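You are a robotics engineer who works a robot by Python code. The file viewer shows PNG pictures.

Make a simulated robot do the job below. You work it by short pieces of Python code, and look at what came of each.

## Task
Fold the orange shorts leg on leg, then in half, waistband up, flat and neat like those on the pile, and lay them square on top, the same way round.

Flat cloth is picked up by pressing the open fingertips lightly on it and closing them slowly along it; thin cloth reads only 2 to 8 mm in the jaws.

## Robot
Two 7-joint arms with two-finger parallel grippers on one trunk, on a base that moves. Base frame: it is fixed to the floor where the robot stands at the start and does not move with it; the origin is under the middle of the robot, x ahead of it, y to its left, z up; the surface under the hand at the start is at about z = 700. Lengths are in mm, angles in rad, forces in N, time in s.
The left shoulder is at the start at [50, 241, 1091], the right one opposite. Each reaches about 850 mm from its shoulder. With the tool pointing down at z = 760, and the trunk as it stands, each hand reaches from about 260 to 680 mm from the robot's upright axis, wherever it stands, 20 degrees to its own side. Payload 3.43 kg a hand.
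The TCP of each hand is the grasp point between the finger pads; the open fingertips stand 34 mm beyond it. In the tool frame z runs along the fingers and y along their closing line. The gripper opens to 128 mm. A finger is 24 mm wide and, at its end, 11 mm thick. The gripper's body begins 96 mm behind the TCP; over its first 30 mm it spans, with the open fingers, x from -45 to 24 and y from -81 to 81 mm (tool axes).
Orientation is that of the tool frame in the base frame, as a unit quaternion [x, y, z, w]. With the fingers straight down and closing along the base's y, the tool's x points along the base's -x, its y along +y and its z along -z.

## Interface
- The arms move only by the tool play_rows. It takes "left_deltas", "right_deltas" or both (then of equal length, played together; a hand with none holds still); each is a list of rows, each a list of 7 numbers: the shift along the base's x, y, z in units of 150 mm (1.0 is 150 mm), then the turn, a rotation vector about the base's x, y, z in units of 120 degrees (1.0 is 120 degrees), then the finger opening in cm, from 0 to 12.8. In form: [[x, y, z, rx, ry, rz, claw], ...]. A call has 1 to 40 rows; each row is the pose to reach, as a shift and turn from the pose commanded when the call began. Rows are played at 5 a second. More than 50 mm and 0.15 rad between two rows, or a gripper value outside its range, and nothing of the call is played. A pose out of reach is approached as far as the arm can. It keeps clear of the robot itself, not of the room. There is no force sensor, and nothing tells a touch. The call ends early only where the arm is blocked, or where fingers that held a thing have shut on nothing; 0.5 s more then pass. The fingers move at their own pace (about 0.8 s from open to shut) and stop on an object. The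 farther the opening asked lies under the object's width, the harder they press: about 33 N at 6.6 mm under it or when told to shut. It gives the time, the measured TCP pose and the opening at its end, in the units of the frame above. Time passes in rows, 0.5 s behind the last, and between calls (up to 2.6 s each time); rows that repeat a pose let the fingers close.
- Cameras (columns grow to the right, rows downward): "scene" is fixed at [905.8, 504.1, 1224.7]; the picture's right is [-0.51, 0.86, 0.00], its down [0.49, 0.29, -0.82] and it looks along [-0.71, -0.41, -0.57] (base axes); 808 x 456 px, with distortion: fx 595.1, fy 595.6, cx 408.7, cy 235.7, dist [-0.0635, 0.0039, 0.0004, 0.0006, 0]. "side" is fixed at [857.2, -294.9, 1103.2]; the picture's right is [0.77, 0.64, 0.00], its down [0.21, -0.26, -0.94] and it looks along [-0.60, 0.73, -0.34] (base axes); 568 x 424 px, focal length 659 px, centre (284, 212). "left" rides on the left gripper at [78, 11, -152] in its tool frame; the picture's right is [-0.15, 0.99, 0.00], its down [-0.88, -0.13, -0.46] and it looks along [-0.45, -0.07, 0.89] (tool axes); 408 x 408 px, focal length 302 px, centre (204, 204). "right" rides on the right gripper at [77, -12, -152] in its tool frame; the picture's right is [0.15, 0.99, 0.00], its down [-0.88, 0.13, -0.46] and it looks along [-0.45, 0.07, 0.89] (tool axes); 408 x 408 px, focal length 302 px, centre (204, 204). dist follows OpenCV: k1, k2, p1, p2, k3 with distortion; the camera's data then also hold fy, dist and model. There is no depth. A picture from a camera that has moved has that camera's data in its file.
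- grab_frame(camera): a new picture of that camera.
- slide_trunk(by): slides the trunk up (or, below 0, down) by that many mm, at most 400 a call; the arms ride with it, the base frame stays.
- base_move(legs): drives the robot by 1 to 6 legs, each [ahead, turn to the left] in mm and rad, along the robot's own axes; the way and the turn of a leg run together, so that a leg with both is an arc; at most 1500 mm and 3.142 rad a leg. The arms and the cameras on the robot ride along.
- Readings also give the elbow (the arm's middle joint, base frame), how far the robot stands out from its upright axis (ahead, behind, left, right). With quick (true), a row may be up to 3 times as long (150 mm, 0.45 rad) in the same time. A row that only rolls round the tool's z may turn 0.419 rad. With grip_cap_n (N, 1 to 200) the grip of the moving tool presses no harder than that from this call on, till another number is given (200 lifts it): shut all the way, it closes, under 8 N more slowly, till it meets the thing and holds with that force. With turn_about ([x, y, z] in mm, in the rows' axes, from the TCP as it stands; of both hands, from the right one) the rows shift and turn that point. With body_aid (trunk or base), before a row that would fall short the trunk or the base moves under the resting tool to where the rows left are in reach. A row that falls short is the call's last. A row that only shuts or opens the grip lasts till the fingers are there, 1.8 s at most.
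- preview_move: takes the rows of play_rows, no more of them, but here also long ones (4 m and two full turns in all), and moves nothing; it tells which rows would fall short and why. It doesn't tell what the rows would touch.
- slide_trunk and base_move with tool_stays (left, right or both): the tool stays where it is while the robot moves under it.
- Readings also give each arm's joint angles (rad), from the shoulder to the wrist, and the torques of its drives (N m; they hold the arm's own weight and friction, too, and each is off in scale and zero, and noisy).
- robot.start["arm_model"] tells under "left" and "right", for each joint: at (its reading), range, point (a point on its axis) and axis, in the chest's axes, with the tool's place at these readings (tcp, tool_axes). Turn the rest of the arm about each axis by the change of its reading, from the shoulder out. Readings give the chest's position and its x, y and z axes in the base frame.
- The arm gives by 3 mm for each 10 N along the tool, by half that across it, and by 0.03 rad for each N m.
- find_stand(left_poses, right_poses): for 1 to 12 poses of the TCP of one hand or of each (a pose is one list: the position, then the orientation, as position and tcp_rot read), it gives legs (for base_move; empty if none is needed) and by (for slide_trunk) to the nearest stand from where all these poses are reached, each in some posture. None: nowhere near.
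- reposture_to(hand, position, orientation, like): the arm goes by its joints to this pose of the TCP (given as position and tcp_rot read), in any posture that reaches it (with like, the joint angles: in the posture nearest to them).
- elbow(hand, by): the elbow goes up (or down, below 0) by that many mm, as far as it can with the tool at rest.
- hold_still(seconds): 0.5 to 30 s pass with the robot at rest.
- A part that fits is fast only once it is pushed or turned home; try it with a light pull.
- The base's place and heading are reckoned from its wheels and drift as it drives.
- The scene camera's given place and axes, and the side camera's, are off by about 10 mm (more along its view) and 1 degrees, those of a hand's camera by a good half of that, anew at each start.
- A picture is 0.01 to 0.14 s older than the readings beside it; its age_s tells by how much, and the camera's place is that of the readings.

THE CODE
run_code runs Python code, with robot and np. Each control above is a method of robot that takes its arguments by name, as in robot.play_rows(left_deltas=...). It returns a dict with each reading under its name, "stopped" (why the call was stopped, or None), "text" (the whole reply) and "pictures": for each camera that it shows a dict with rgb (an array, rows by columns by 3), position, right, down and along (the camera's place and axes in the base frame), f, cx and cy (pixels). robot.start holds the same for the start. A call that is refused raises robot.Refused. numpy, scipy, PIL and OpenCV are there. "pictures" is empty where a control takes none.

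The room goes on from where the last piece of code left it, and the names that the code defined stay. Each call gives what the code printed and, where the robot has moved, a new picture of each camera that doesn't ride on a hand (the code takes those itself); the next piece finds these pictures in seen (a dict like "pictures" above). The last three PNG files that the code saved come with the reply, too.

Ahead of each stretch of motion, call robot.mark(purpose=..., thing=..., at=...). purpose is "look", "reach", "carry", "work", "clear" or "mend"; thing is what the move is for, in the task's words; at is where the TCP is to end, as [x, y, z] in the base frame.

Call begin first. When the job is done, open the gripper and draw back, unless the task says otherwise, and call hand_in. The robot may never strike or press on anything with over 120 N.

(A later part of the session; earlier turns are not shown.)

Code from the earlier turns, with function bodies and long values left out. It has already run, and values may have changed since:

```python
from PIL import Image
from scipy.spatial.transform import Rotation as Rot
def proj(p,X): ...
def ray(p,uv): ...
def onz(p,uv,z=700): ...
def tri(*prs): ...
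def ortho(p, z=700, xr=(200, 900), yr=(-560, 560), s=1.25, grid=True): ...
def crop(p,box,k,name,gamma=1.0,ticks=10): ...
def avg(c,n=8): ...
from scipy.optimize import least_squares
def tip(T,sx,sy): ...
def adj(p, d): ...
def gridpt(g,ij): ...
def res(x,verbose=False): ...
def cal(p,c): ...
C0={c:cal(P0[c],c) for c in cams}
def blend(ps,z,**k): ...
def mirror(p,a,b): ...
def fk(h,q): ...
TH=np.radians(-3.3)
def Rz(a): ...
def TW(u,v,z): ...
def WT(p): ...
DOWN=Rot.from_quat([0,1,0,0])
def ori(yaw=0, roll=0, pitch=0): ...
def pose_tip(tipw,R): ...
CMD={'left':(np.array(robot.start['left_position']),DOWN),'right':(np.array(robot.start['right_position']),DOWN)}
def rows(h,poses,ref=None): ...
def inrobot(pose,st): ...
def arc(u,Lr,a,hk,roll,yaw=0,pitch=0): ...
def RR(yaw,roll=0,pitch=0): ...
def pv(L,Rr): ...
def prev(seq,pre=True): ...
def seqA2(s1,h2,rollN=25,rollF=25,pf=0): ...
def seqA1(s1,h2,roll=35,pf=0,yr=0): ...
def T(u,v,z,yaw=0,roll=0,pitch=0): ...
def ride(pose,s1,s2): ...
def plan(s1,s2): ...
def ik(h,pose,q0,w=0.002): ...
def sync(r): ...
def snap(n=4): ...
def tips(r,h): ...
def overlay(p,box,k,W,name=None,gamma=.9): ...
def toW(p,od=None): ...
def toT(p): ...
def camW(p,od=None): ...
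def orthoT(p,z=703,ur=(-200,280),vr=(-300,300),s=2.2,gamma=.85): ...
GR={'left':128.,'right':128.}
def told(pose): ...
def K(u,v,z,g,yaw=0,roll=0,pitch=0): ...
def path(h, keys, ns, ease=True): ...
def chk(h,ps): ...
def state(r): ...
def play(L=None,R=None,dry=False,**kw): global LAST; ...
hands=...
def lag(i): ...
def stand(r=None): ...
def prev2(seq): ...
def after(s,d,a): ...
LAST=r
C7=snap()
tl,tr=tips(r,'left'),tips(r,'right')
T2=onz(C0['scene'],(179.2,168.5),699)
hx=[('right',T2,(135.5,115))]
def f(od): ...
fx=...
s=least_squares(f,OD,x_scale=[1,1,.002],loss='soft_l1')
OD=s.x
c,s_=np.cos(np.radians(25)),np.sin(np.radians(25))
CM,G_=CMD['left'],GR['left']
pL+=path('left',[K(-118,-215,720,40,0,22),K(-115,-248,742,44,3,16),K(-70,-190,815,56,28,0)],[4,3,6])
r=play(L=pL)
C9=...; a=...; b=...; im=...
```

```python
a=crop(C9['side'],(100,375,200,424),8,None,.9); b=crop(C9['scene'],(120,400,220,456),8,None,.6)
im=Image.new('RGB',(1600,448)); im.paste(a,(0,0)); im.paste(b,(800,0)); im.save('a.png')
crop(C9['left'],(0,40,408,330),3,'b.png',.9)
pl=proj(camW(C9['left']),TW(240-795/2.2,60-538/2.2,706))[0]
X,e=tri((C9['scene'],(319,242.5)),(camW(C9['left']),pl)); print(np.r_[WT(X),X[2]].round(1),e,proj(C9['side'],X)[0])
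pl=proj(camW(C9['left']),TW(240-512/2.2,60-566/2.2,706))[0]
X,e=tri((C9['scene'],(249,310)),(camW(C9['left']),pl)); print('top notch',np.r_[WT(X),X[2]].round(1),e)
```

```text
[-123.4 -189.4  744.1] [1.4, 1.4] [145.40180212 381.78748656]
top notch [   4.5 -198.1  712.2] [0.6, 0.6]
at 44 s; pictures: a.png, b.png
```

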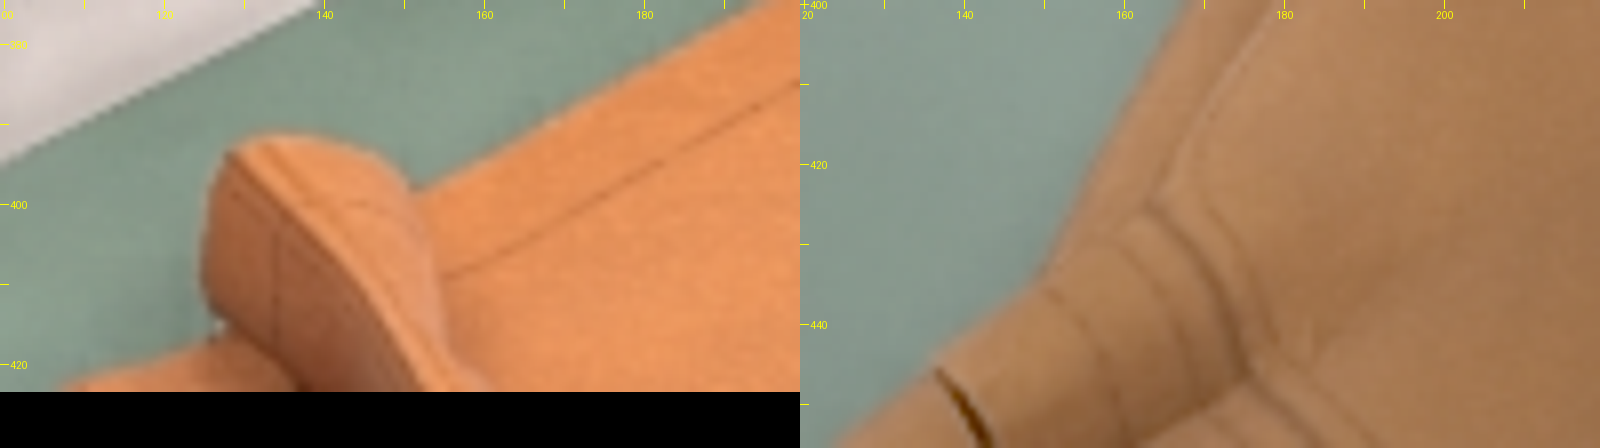

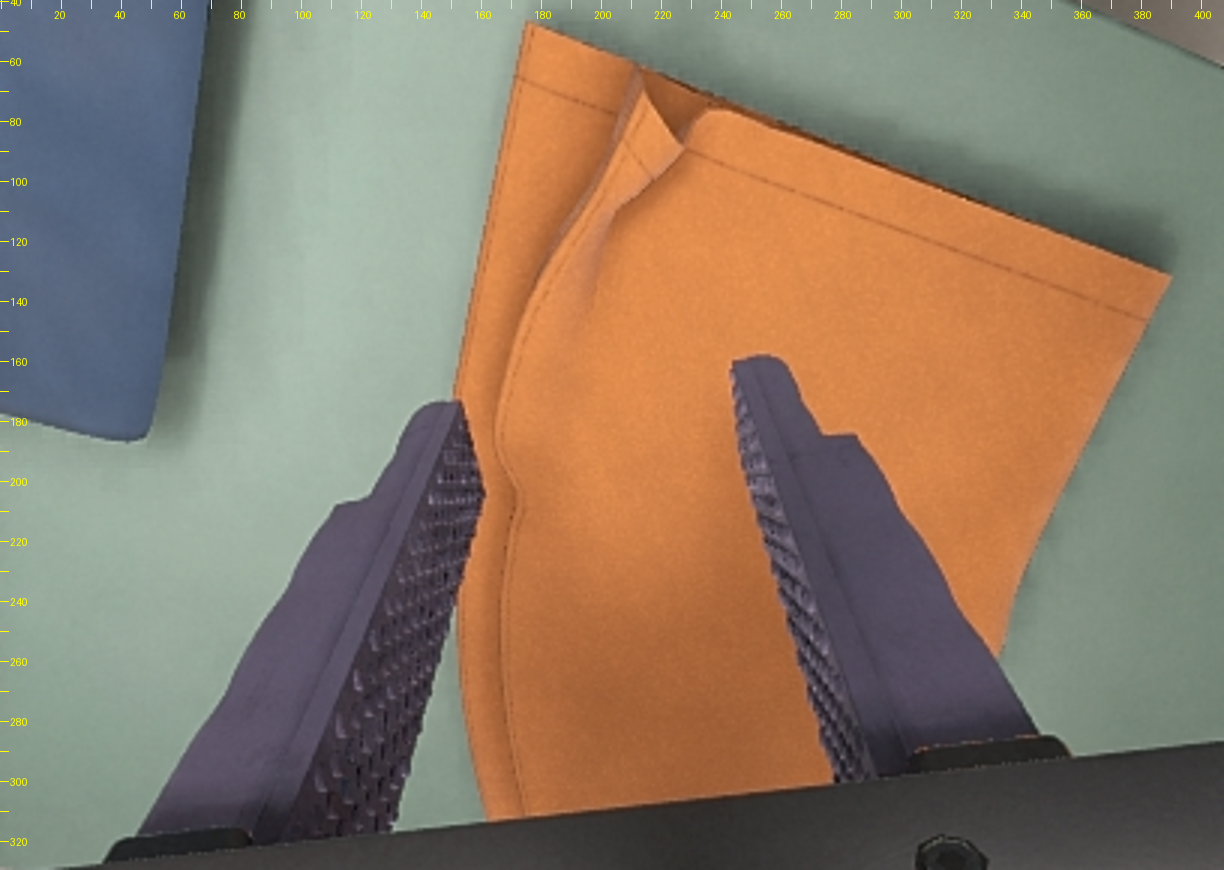

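```python
robot.mark(purpose='work',thing='orange shorts, smooth the hem corner',at=[float(v) for v in K(-117,-208,703,18,90)[0]])
pL=path('left',[K(-105,-150,760,24,68),K(-117,-158,712,18,90),K(-117,-185,709.5,18,90),K(-117,-208,709,18,90),K(-117,-208,703,18,90),K(-117,-208,703,18,90)],[7,5,3,3,2,2])
print(chk('left',pL))
r=play(L=pL)
if r:
    Cx=snap(2); crop(Cx['left'],(0,0,408,330),2,'a.png')
    robot.mark(purpose='reach',thing='orange shorts, middle of the centre fold',at=[float(v) for v in K(33,-15,702,50,90)[0]])
    pL=path('left',[K(-112,-205,735,18,90),K(-50,-130,790,40,90),K(33,-15,775,50,90)],[3,4,6])
    r=play(L=pL)
    C10=snap()
    a=orthoT(camW(C10['left']),706,ur=(-180,240),vr=(-290,60),s=2.2); b=orthoT(C10['scene'],706,ur=(-180,240),vr=(-290,60),s=2.2)
    im=Image.new('RGB',(a.width+b.width,b.height)); im.paste(a,(0,0)); im.paste(b,(a.width,0)); im.save('o1.png')
    crop(C10['side'],(80,330,480,424),4,'b.png',.9)
```

```text
(np.float64(14.6), 0.133)
left tip uvz [-117.2 -208.1  704.8] open 17.8 err [-0.2 -0.2  1.8] q [1.29, 0.365, -1.674, 1.92, -1.885, 1.477, 0.243] tq [7.57, -1.14, 3.89, 1.1, -0.21, -0.26, 0.05]
right tip uvz [-154.9 -608.5  805. ] open 55.8 err [-0.2  0.   0.1] q [1.374, 1.499, -1.463, 2.012, -1.51, 1.255, -1.745] tq [8.06, 2.19, 7.22, -0.1, 0.21, -0.2, -0.04]
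t 48.4 chest [71.0, 102.8, 1094.6] stopped None
left tip uvz [ 32.6 -14.6 774.7] open 49.8 err [-0.3  0.4 -0.3] q [1.414, 0.939, -1.534, 1.829, -1.681, 1.508, -0.45] tq [8.91, 0.76, 4.89, 0.7, -0.06, 0.03, 0.02]
right tip uvz [-154.8 -608.5  805. ] open 55.8 err [-0.1 -0.1  0.1] q [1.37, 1.499, -1.464, 2.012, -1.513, 1.25, -1.747] tq [8.73, 1.77, 7.46, -0.4, 0.22, -0.15, -0.06]
t 51.3 chest [71.2, 102.7, 1096.4] stopped None
at 51 s; pictures: scene, side, a.png, o1.png, b.png
```

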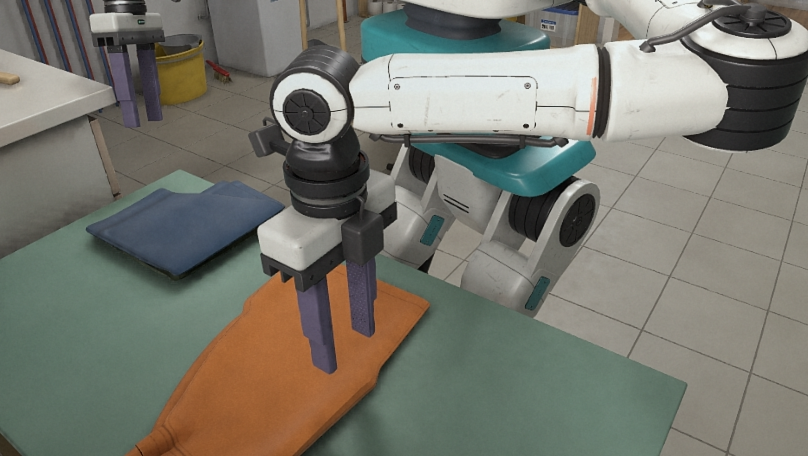

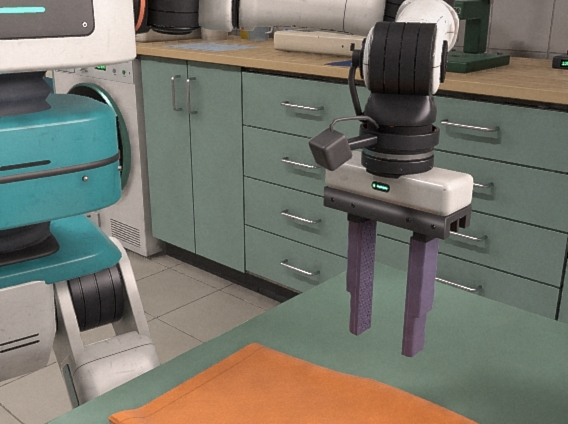

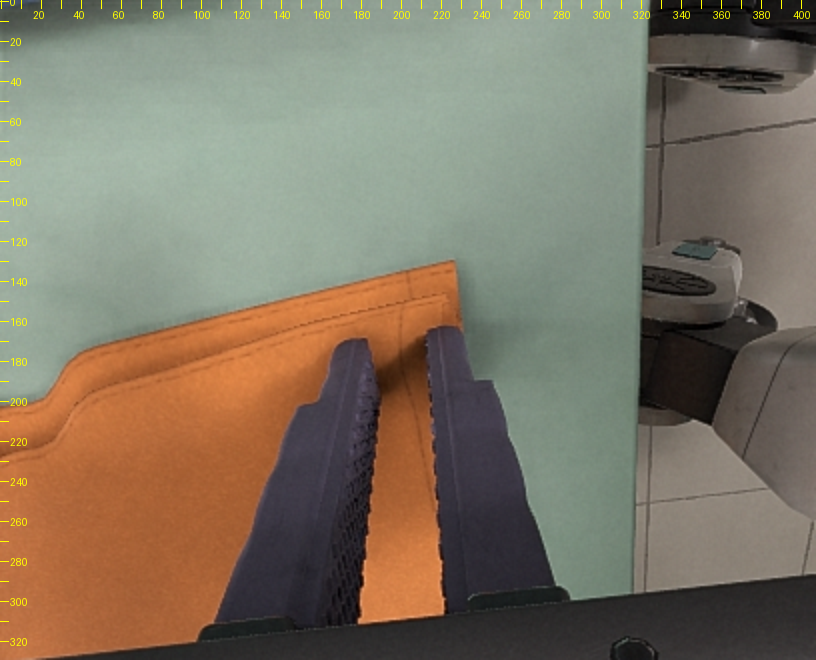

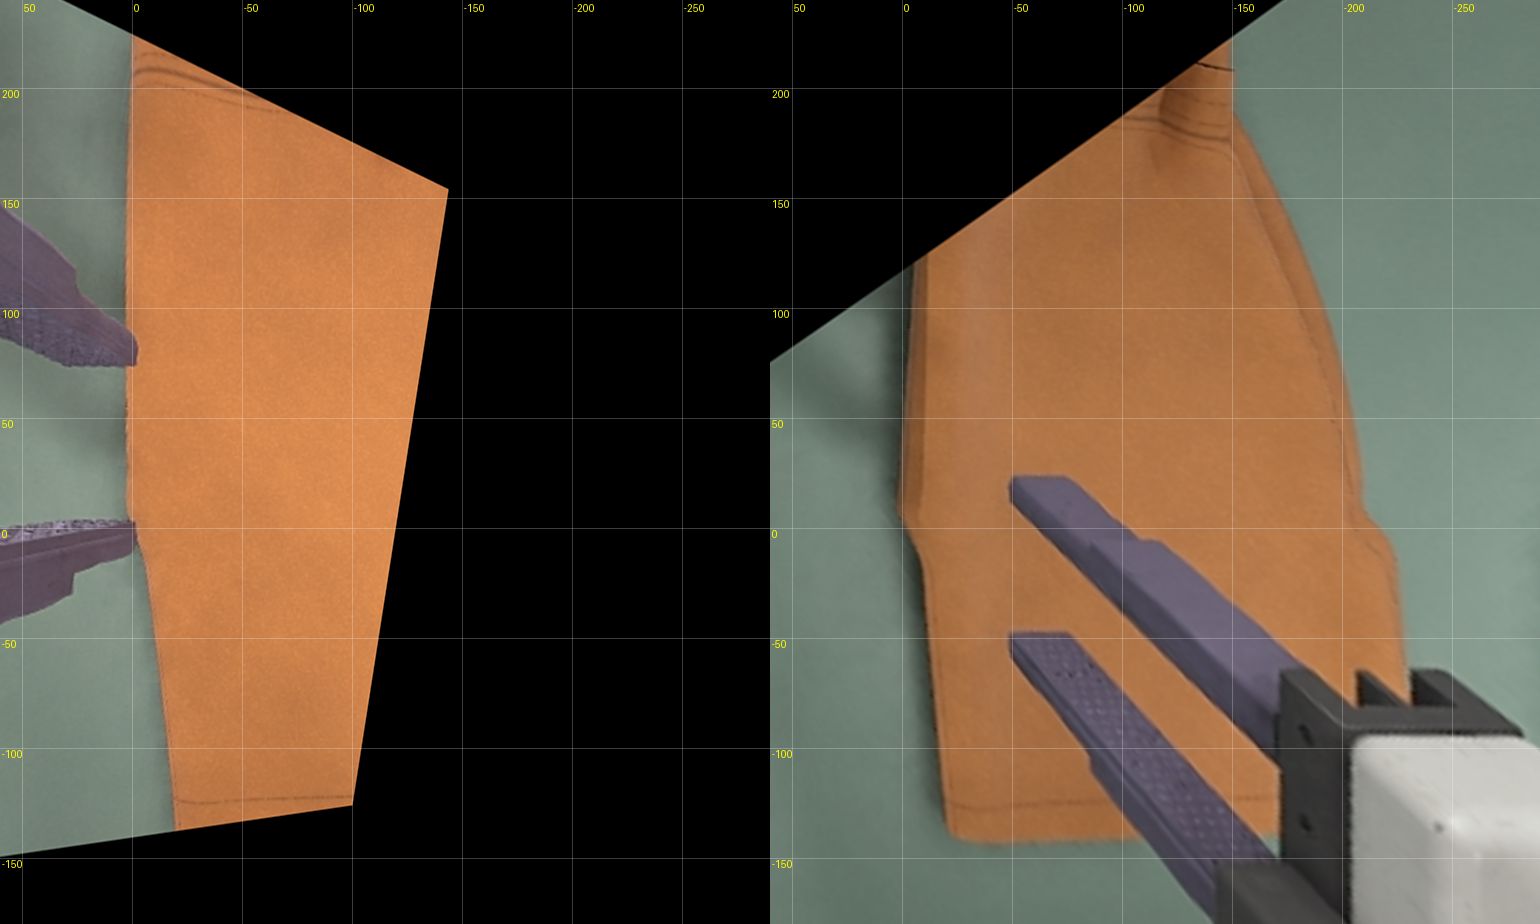

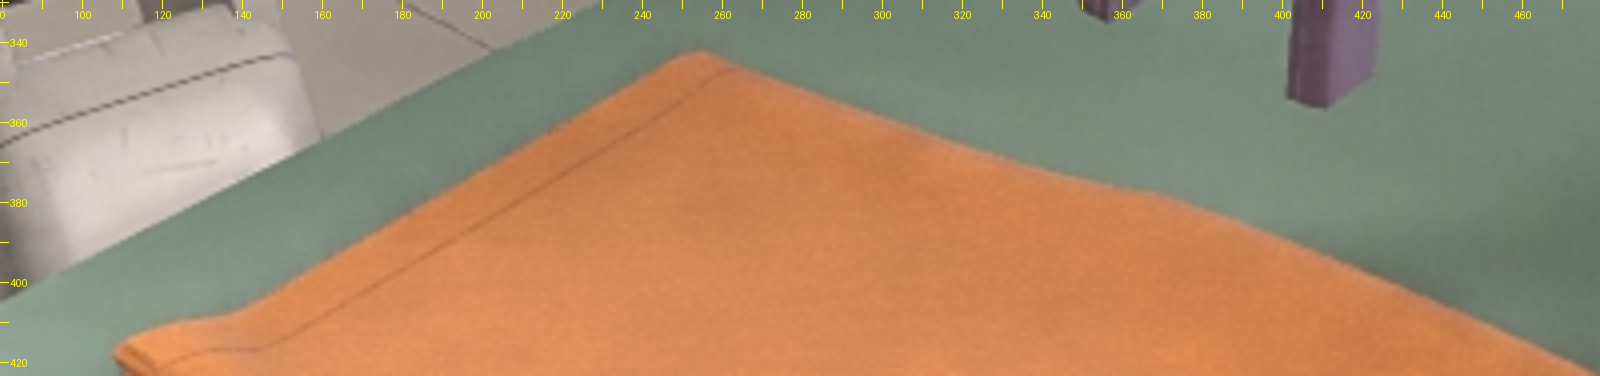

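```python
p=np.array(LAST['left_position']);R=Rot.from_quat(LAST['left_tcp_rot'])
cp=np.array([78,11,-152.]); rt=np.array([-.15,.99,0]); dn=np.array([-.88,-.13,-.46]); al=np.array([-.45,-.07,.89])
cube=np.array([cp+a*rt+b*dn+c*al for a in(-12,12) for b in(-12,12) for c in(0,-24)])
print(cube.round())
W=np.array([toW(p+R.apply(q)) for q in cube])
a=overlay(C10['scene'],(235,105,315,185),9,W); b=overlay(C10['side'],(295,105,375,185),9,W)
im=Image.new('RGB',(1440,720)); im.paste(a,(0,0)); im.paste(b,(720,0)); im.save('a.png')
```

```text
[[  90.    1. -146.]
 [ 101.    2. -168.]
 [  69.   -2. -158.]
 [  80.   -1. -179.]
 [  87.   24. -146.]
 [  98.   26. -168.]
 [  66.   21. -158.]
 [  76.   23. -179.]]
at 51 s; pictures: a.png
```

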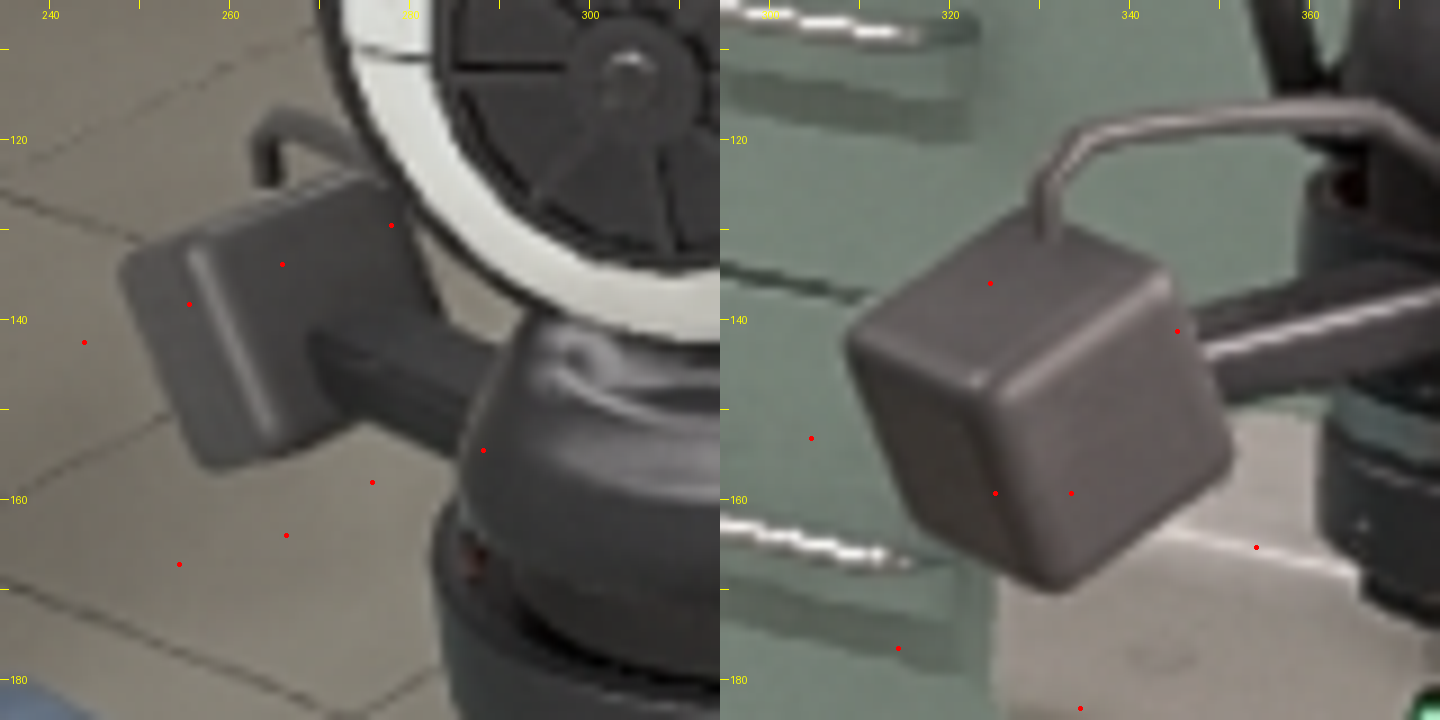

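```python
TILT=5.5; SEP=175.
def pair(u,v,z,g,yaw=0,roll=0,sep=None,dz=0):
    sep=sep or SEP
    Rp=Rz(TH)*Rot.from_rotvec([np.radians(roll),0,0])*Rz(np.radians(yaw)); c=TW(u,v,z); out=[]
    for sg in(1,-1):
        R=Rp*Rot.from_rotvec([np.radians(-sg*TILT),0,0])*Rz(np.radians(90*sg))*DOWN
        out.append(told(pose_tip(c+Rp.apply([0,sg*sep/2,0])+[0,0,sg*dz],R))+(g,))
    return out
UF,VC=35,-101.5
l,rr=pair(UF,VC,745,50)
robot.mark(purpose='reach',thing='orange shorts, both ends of the half-way line',at=[float(v) for v in pair(UF,VC,702,50)[1][0]])
l1=pair(UF,VC,770,50)[0]
pL=path('left',[l1,l],[10,8])
pR=path('right',[K(-30,-330,800,50,-82,8),rr],[10,8])
print(chk('left',pL),chk('right',pR))
r=play(pL,pR)
if r:
    C11=snap()
    a=orthoT(camW(C11['left']),706,ur=(-180,250),vr=(-290,60),s=2.2); b=orthoT(camW(C11['right']),706,ur=(-180,250),vr=(-290,60),s=2.2)
    im=Image.new('RGB',(a.width+b.width,b.height)); im.paste(a,(0,0)); im.paste(b,(a.width,0)); im.save('o1.png')
    hands(C11)
```

```text
(np.float64(4.4), 0.014) (np.float64(41.3), 0.051)
left tip uvz [ 34.6 -13.9 744.6] open 49.8 err [-0.5  0.1 -0.4] q [1.332, 1.0, -1.527, 1.82, -1.689, 1.365, -0.518] tq [8.27, 1.0, 4.81, 0.82, 0.02, -0.09, 0.01]
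right tip uvz [  35.2 -188.7  745.2] open 49.8 err [0.3 0.2 0.2] q [1.389, -0.082, -1.569, 1.037, -1.672, 1.421, -0.691] tq [18.58, -0.73, 6.78, 0.23, 0.23, -0.04, -0.08]
t 55.6 chest [71.2, 102.7, 1095.8] stopped None
at 56 s; pictures: scene, side, o1.png, a.png
```

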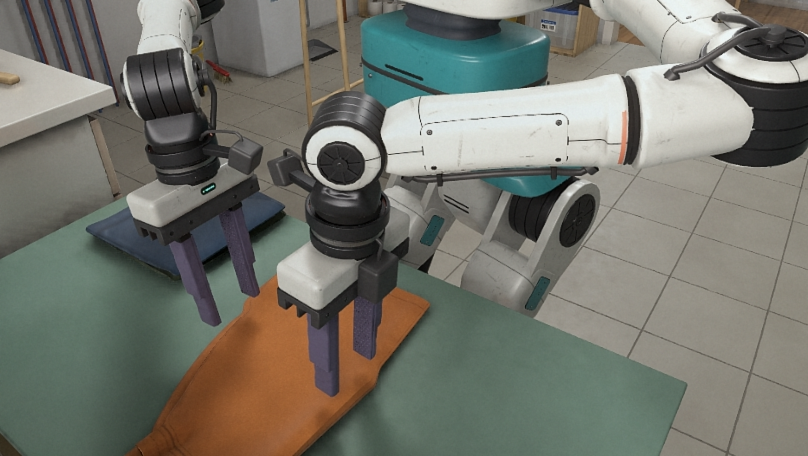

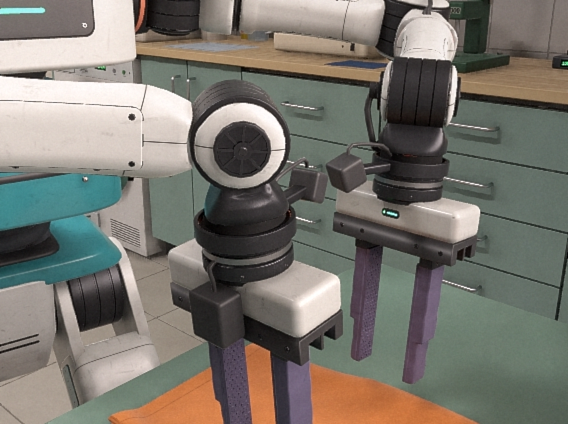

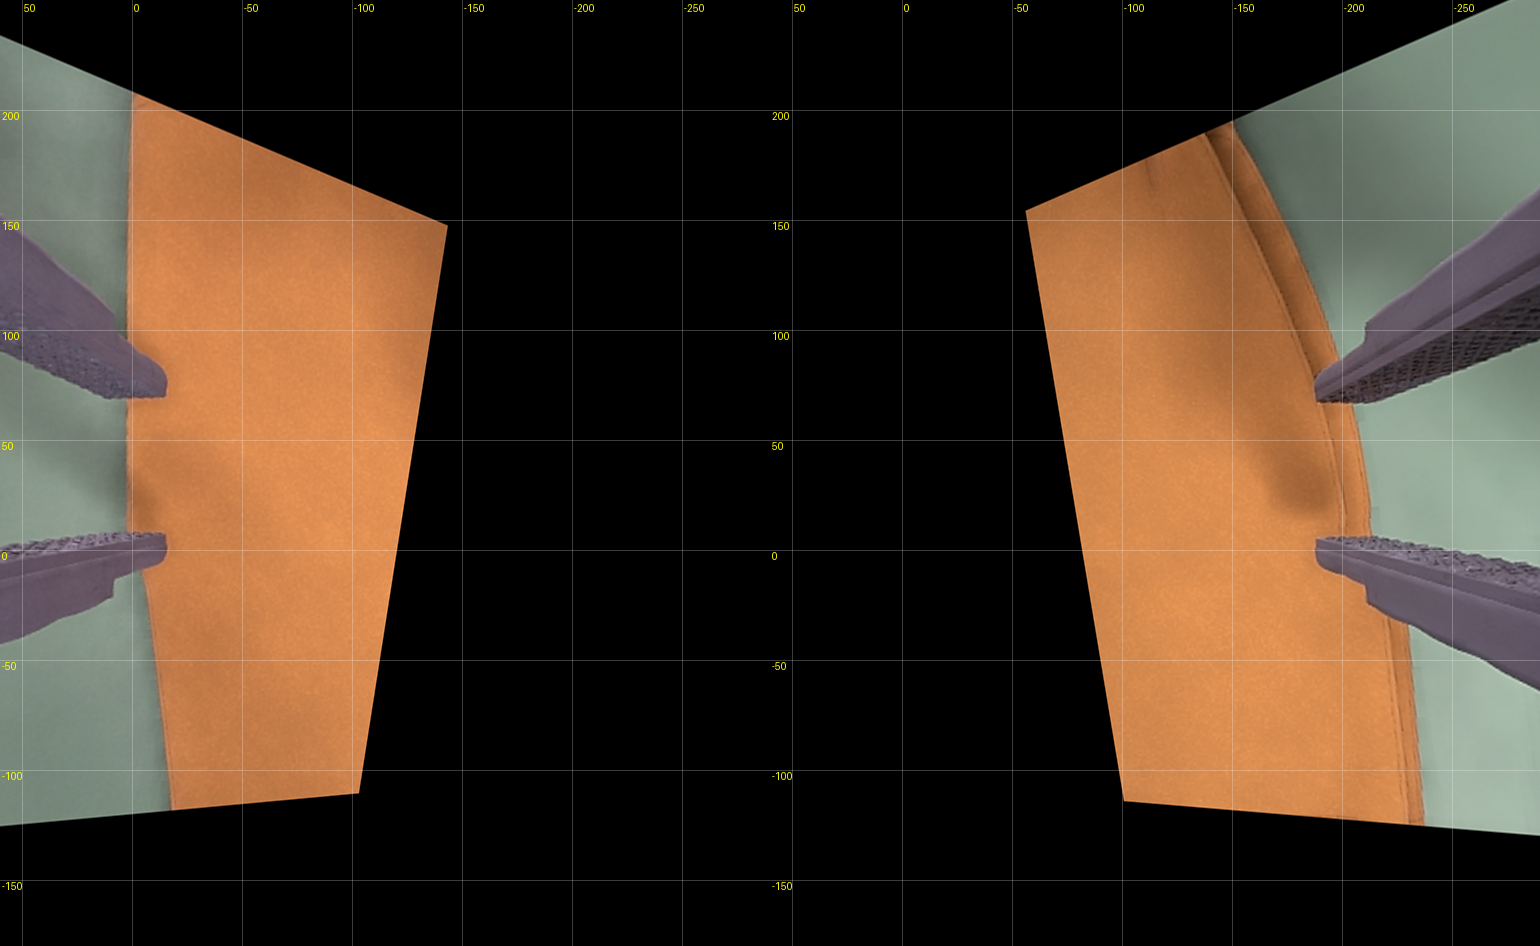

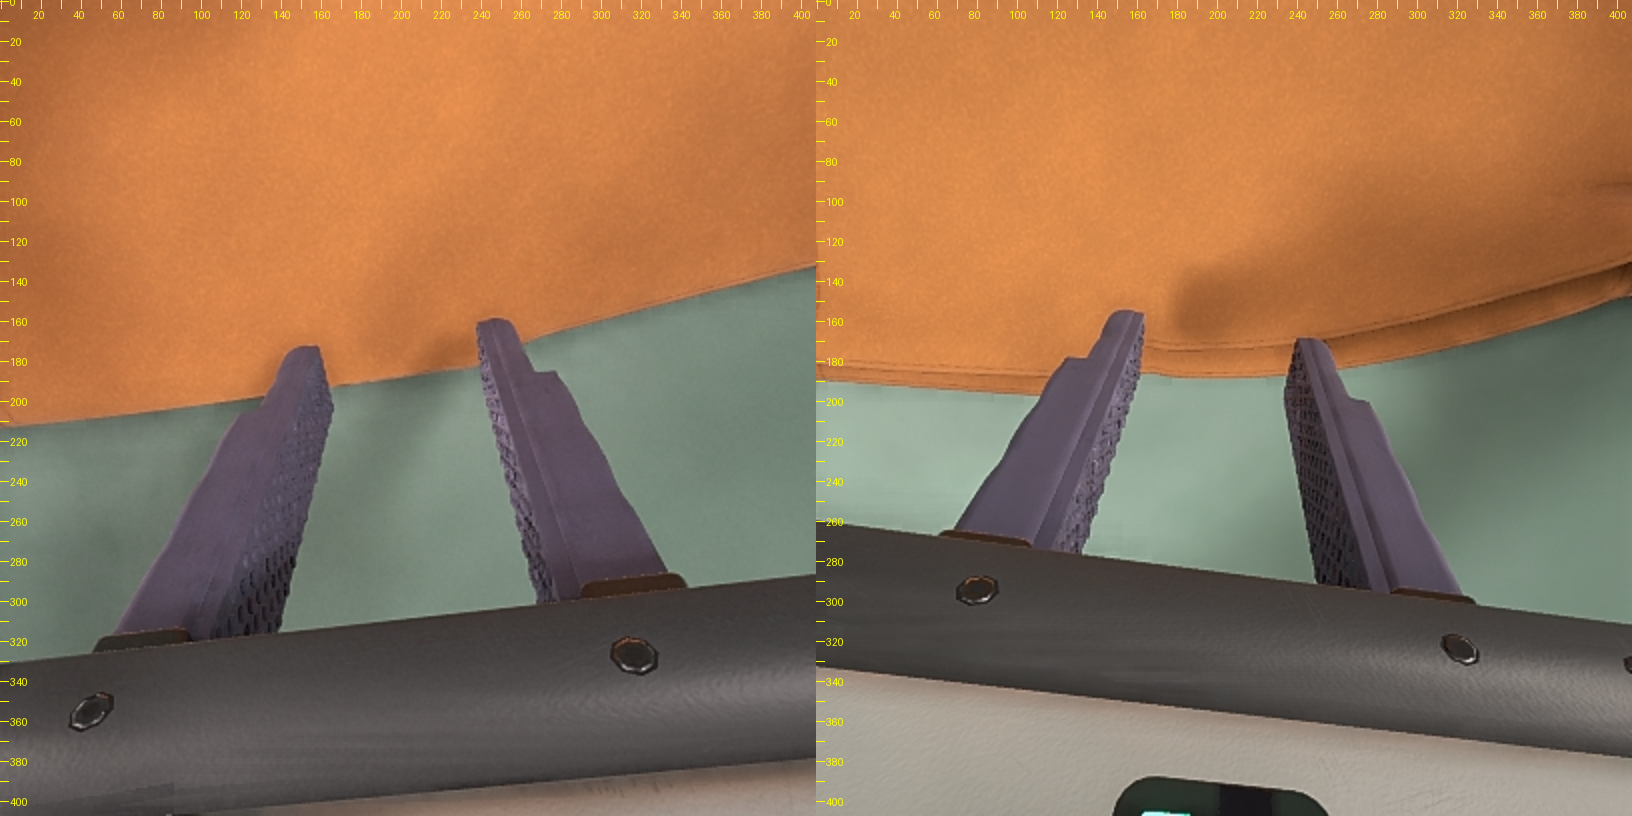

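```python
SEP=172.; VC=-101.
ks=[pair(UF,VC,z,50) for z in(716,702)]
r=play(path('left',[k[0] for k in ks],[4,4]),path('right',[k[1] for k in ks],[4,4]))
if r:
    robot.mark(purpose='work',thing='orange shorts, pinch along the half-way line',at=[float(v) for v in pair(UF,VC,702,0)[1][0]])
    ks=[pair(UF,VC,702,g) for g in[45,40,35,30,25,20,15,8,0,0,0]]
    r=play([k[0] for k in ks],[k[1] for k in ks])
    C12=snap(); hands(C12)
    crop(C12['scene'],(140,230,450,456),4,'b.png',.75)
```

```text
left tip uvz [ 35.  -16.4 706.8] open 49.6 err [-0.2 -1.3  4.8] q [1.276, 0.972, -1.578, 1.773, -1.738, 1.272, -0.527] tq [5.91, 1.82, 2.08, -0.58, -0.45, 0.27, 0.0]
right tip uvz [  34.8 -187.   704.4] open 49.8 err [-0.1  0.   2.4] q [1.319, -0.11, -1.607, 0.967, -1.705, 1.353, -0.724] tq [14.94, -1.42, 4.54, 0.31, 0.17, -0.16, -0.05]
t 57.5 chest [70.2, 102.5, 1097.3] stopped None
left tip uvz [ 35.1 -15.8 705.1] open 9.1 err [-0.  -0.8  3.1] q [1.274, 0.967, -1.578, 1.766, -1.738, 1.276, -0.522] tq [6.51, 1.41, 3.3, 0.47, -0.11, -0.04, 0.03]
right tip uvz [  34.6 -185.7  704.7] open 8.3 err [-0.3  1.2  2.7] q [1.321, -0.108, -1.609, 0.976, -1.707, 1.351, -0.717] tq [16.14, -0.25, 4.56, 0.05, -0.16, -0.11, -0.05]
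t 61.3 chest [70.4, 102.6, 1097.1] stopped None
at 61 s; pictures: scene, side, a.png, b.png
```

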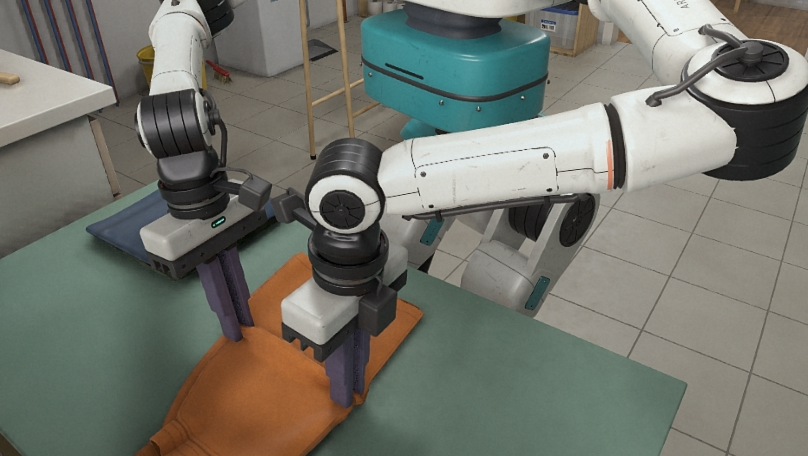

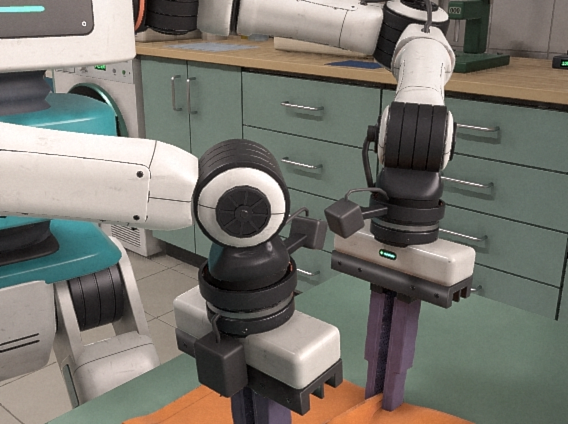

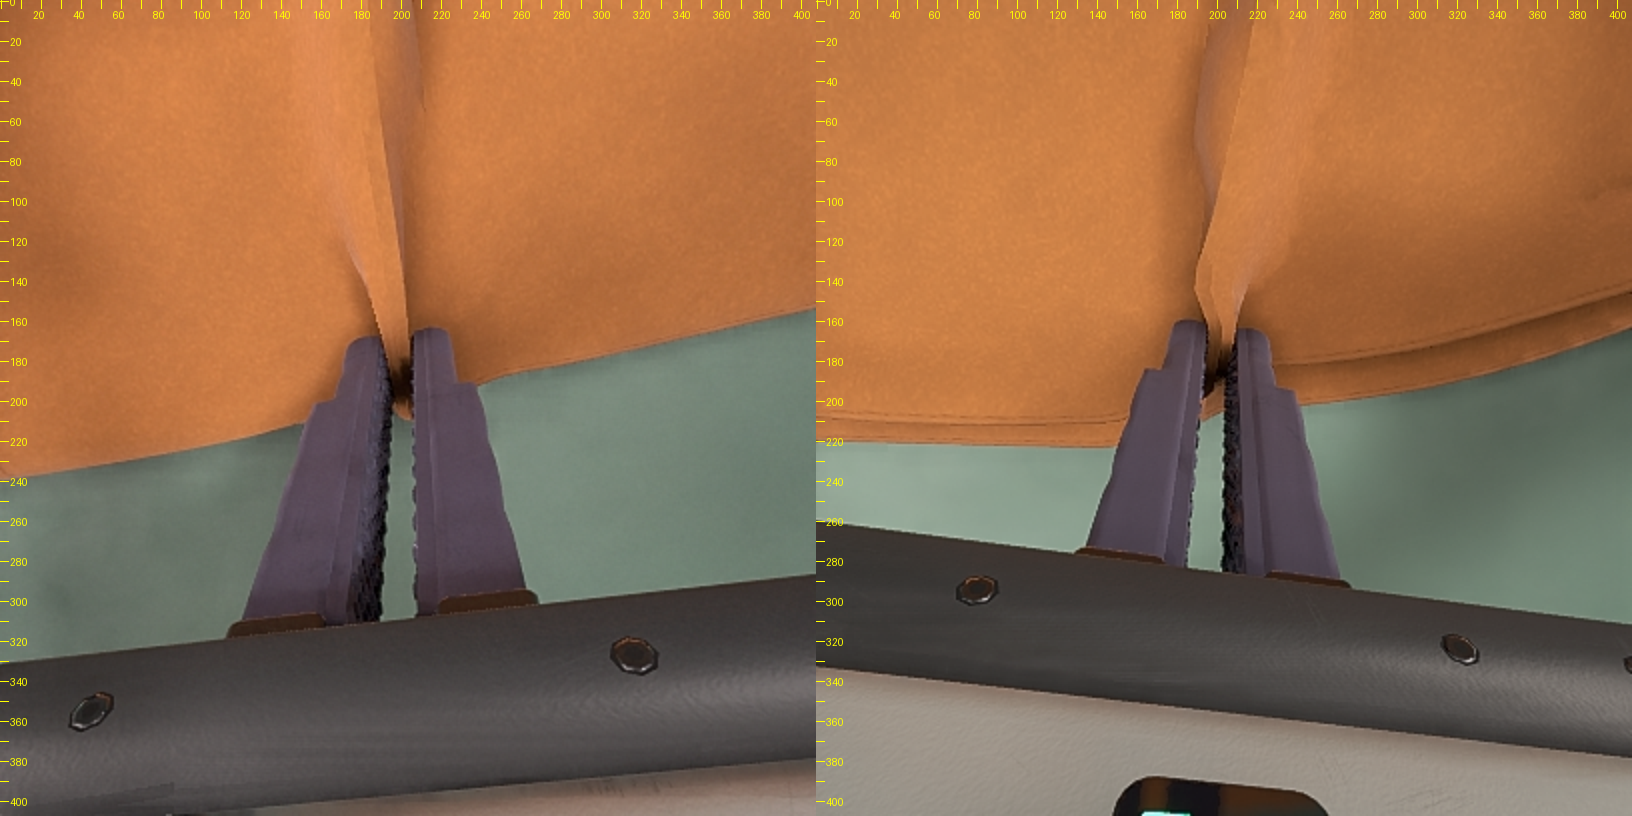

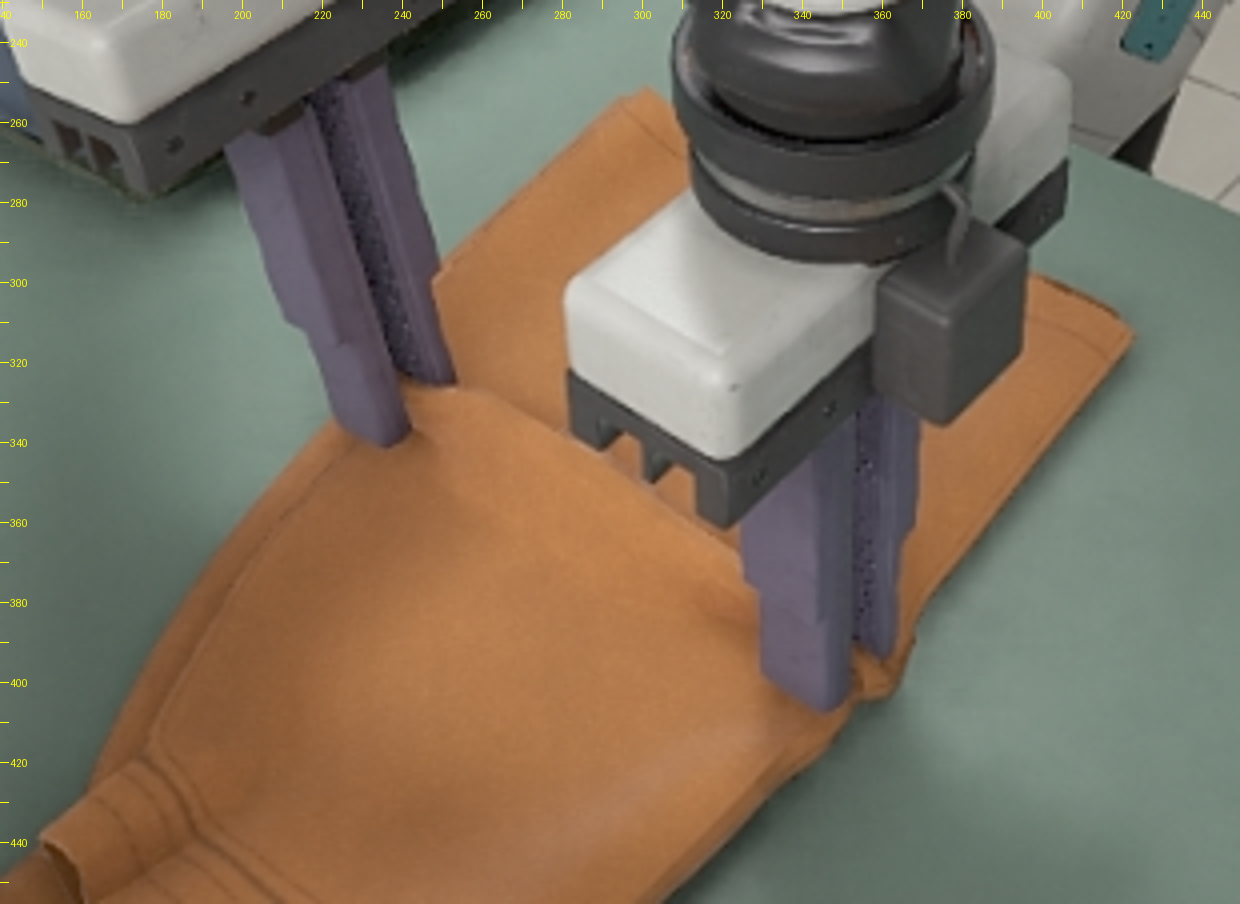

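```python
a=orthoT(C10['scene'],706,ur=(-180,250),vr=(-290,60),s=2.2,gamma=.7); b=orthoT(C12['scene'],706,ur=(-180,250),vr=(-290,60),s=2.2,gamma=.7)
im=Image.new('RGB',(a.width+b.width,b.height)); im.paste(a,(0,0)); im.paste(b,(a.width,0)); im.save('o1.png')
a=orthoT(camW(C11['right']),706,ur=(-130,210),vr=(-270,-100),s=3); b=orthoT(camW(C12['right']),706,ur=(-130,210),vr=(-270,-100),s=3)
im=Image.new('RGB',(a.width+b.width,b.height)); im.paste(a,(0,0)); im.paste(b,(a.width,0)); im.save('o2.png')
crop(C12['right'],(150,120,260,230),9,'b.png',.7)
```

```text
at 61 s; pictures: o1.png, o2.png, b.png
```

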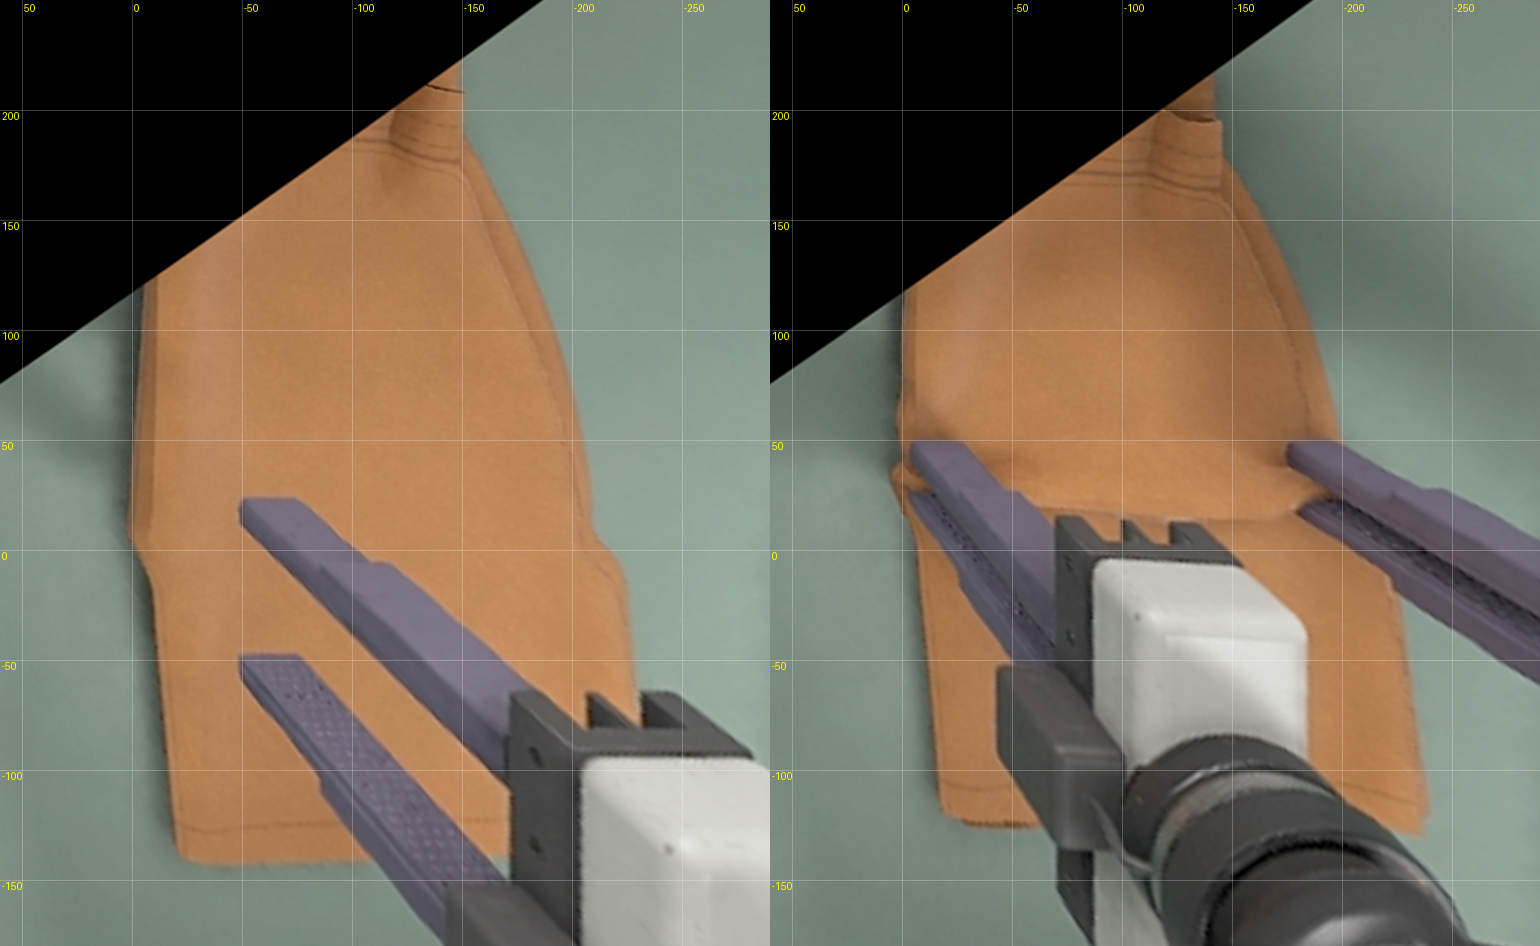

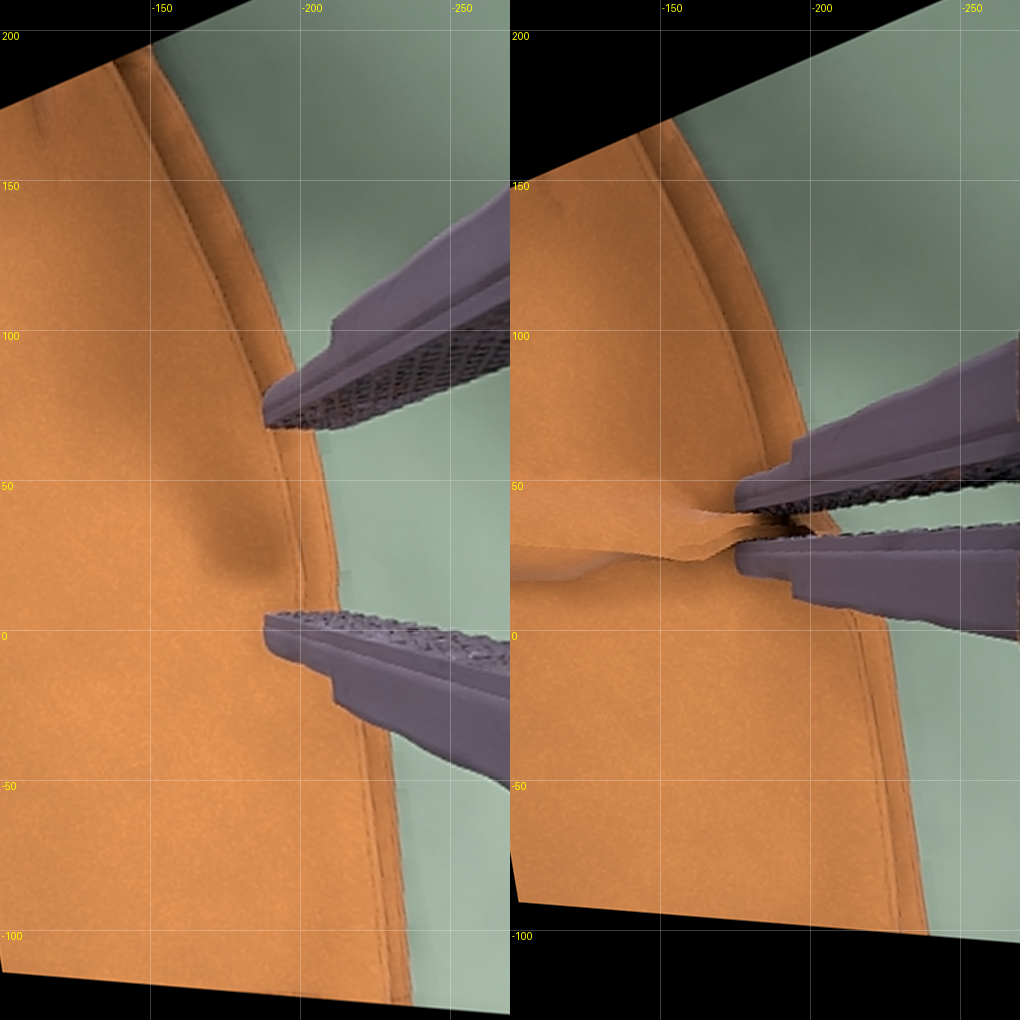

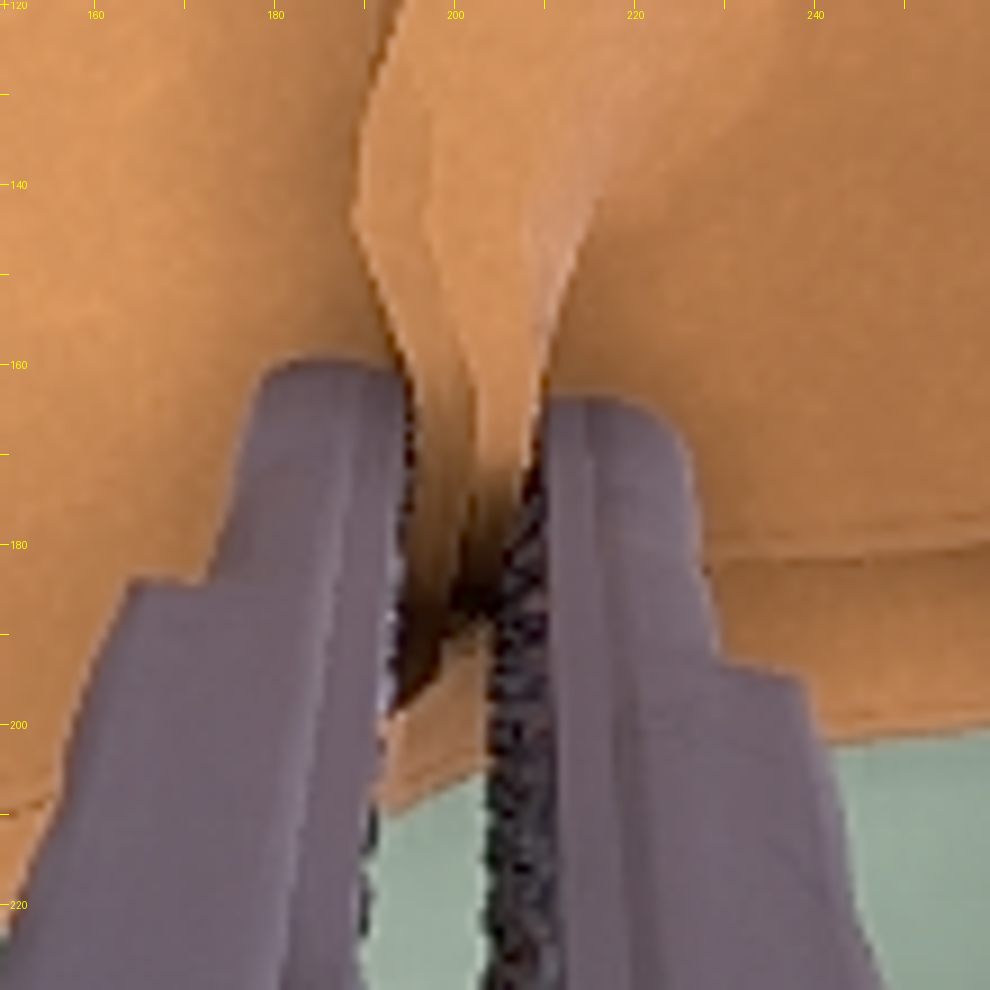

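```python
robot.mark(purpose='work',thing='orange shorts, fold in half',at=[float(v) for v in pair(UF,VC,895,0)[1][0]])
k=pair(UF,VC,765,0)
r=play(path('left',[k[0]],[7]),path('right',[k[1]],[7]))
C13=snap(); hands(C13)
crop(C13['scene'],(140,230,450,456),4,'b.png',.75)
```

```text
left tip uvz [ 35.  -15.3 765.6] open 9.0 err [ 0.1 -0.3  0.6] q [1.368, 1.002, -1.513, 1.829, -1.655, 1.407, -0.51] tq [8.58, 1.11, 5.03, 0.54, -0.02, 0.04, -0.01]
right tip uvz [  34.7 -186.6  764.9] open 8.2 err [-0.2  0.5 -0. ] q [1.421, -0.08, -1.557, 1.058, -1.655, 1.447, -0.674] tq [18.95, -0.52, 6.61, -0.15, 0.04, 0.06, -0.07]
t 63.1 chest [71.2, 102.7, 1097.0] stopped None
at 63 s; pictures: scene, side, a.png, b.png
```

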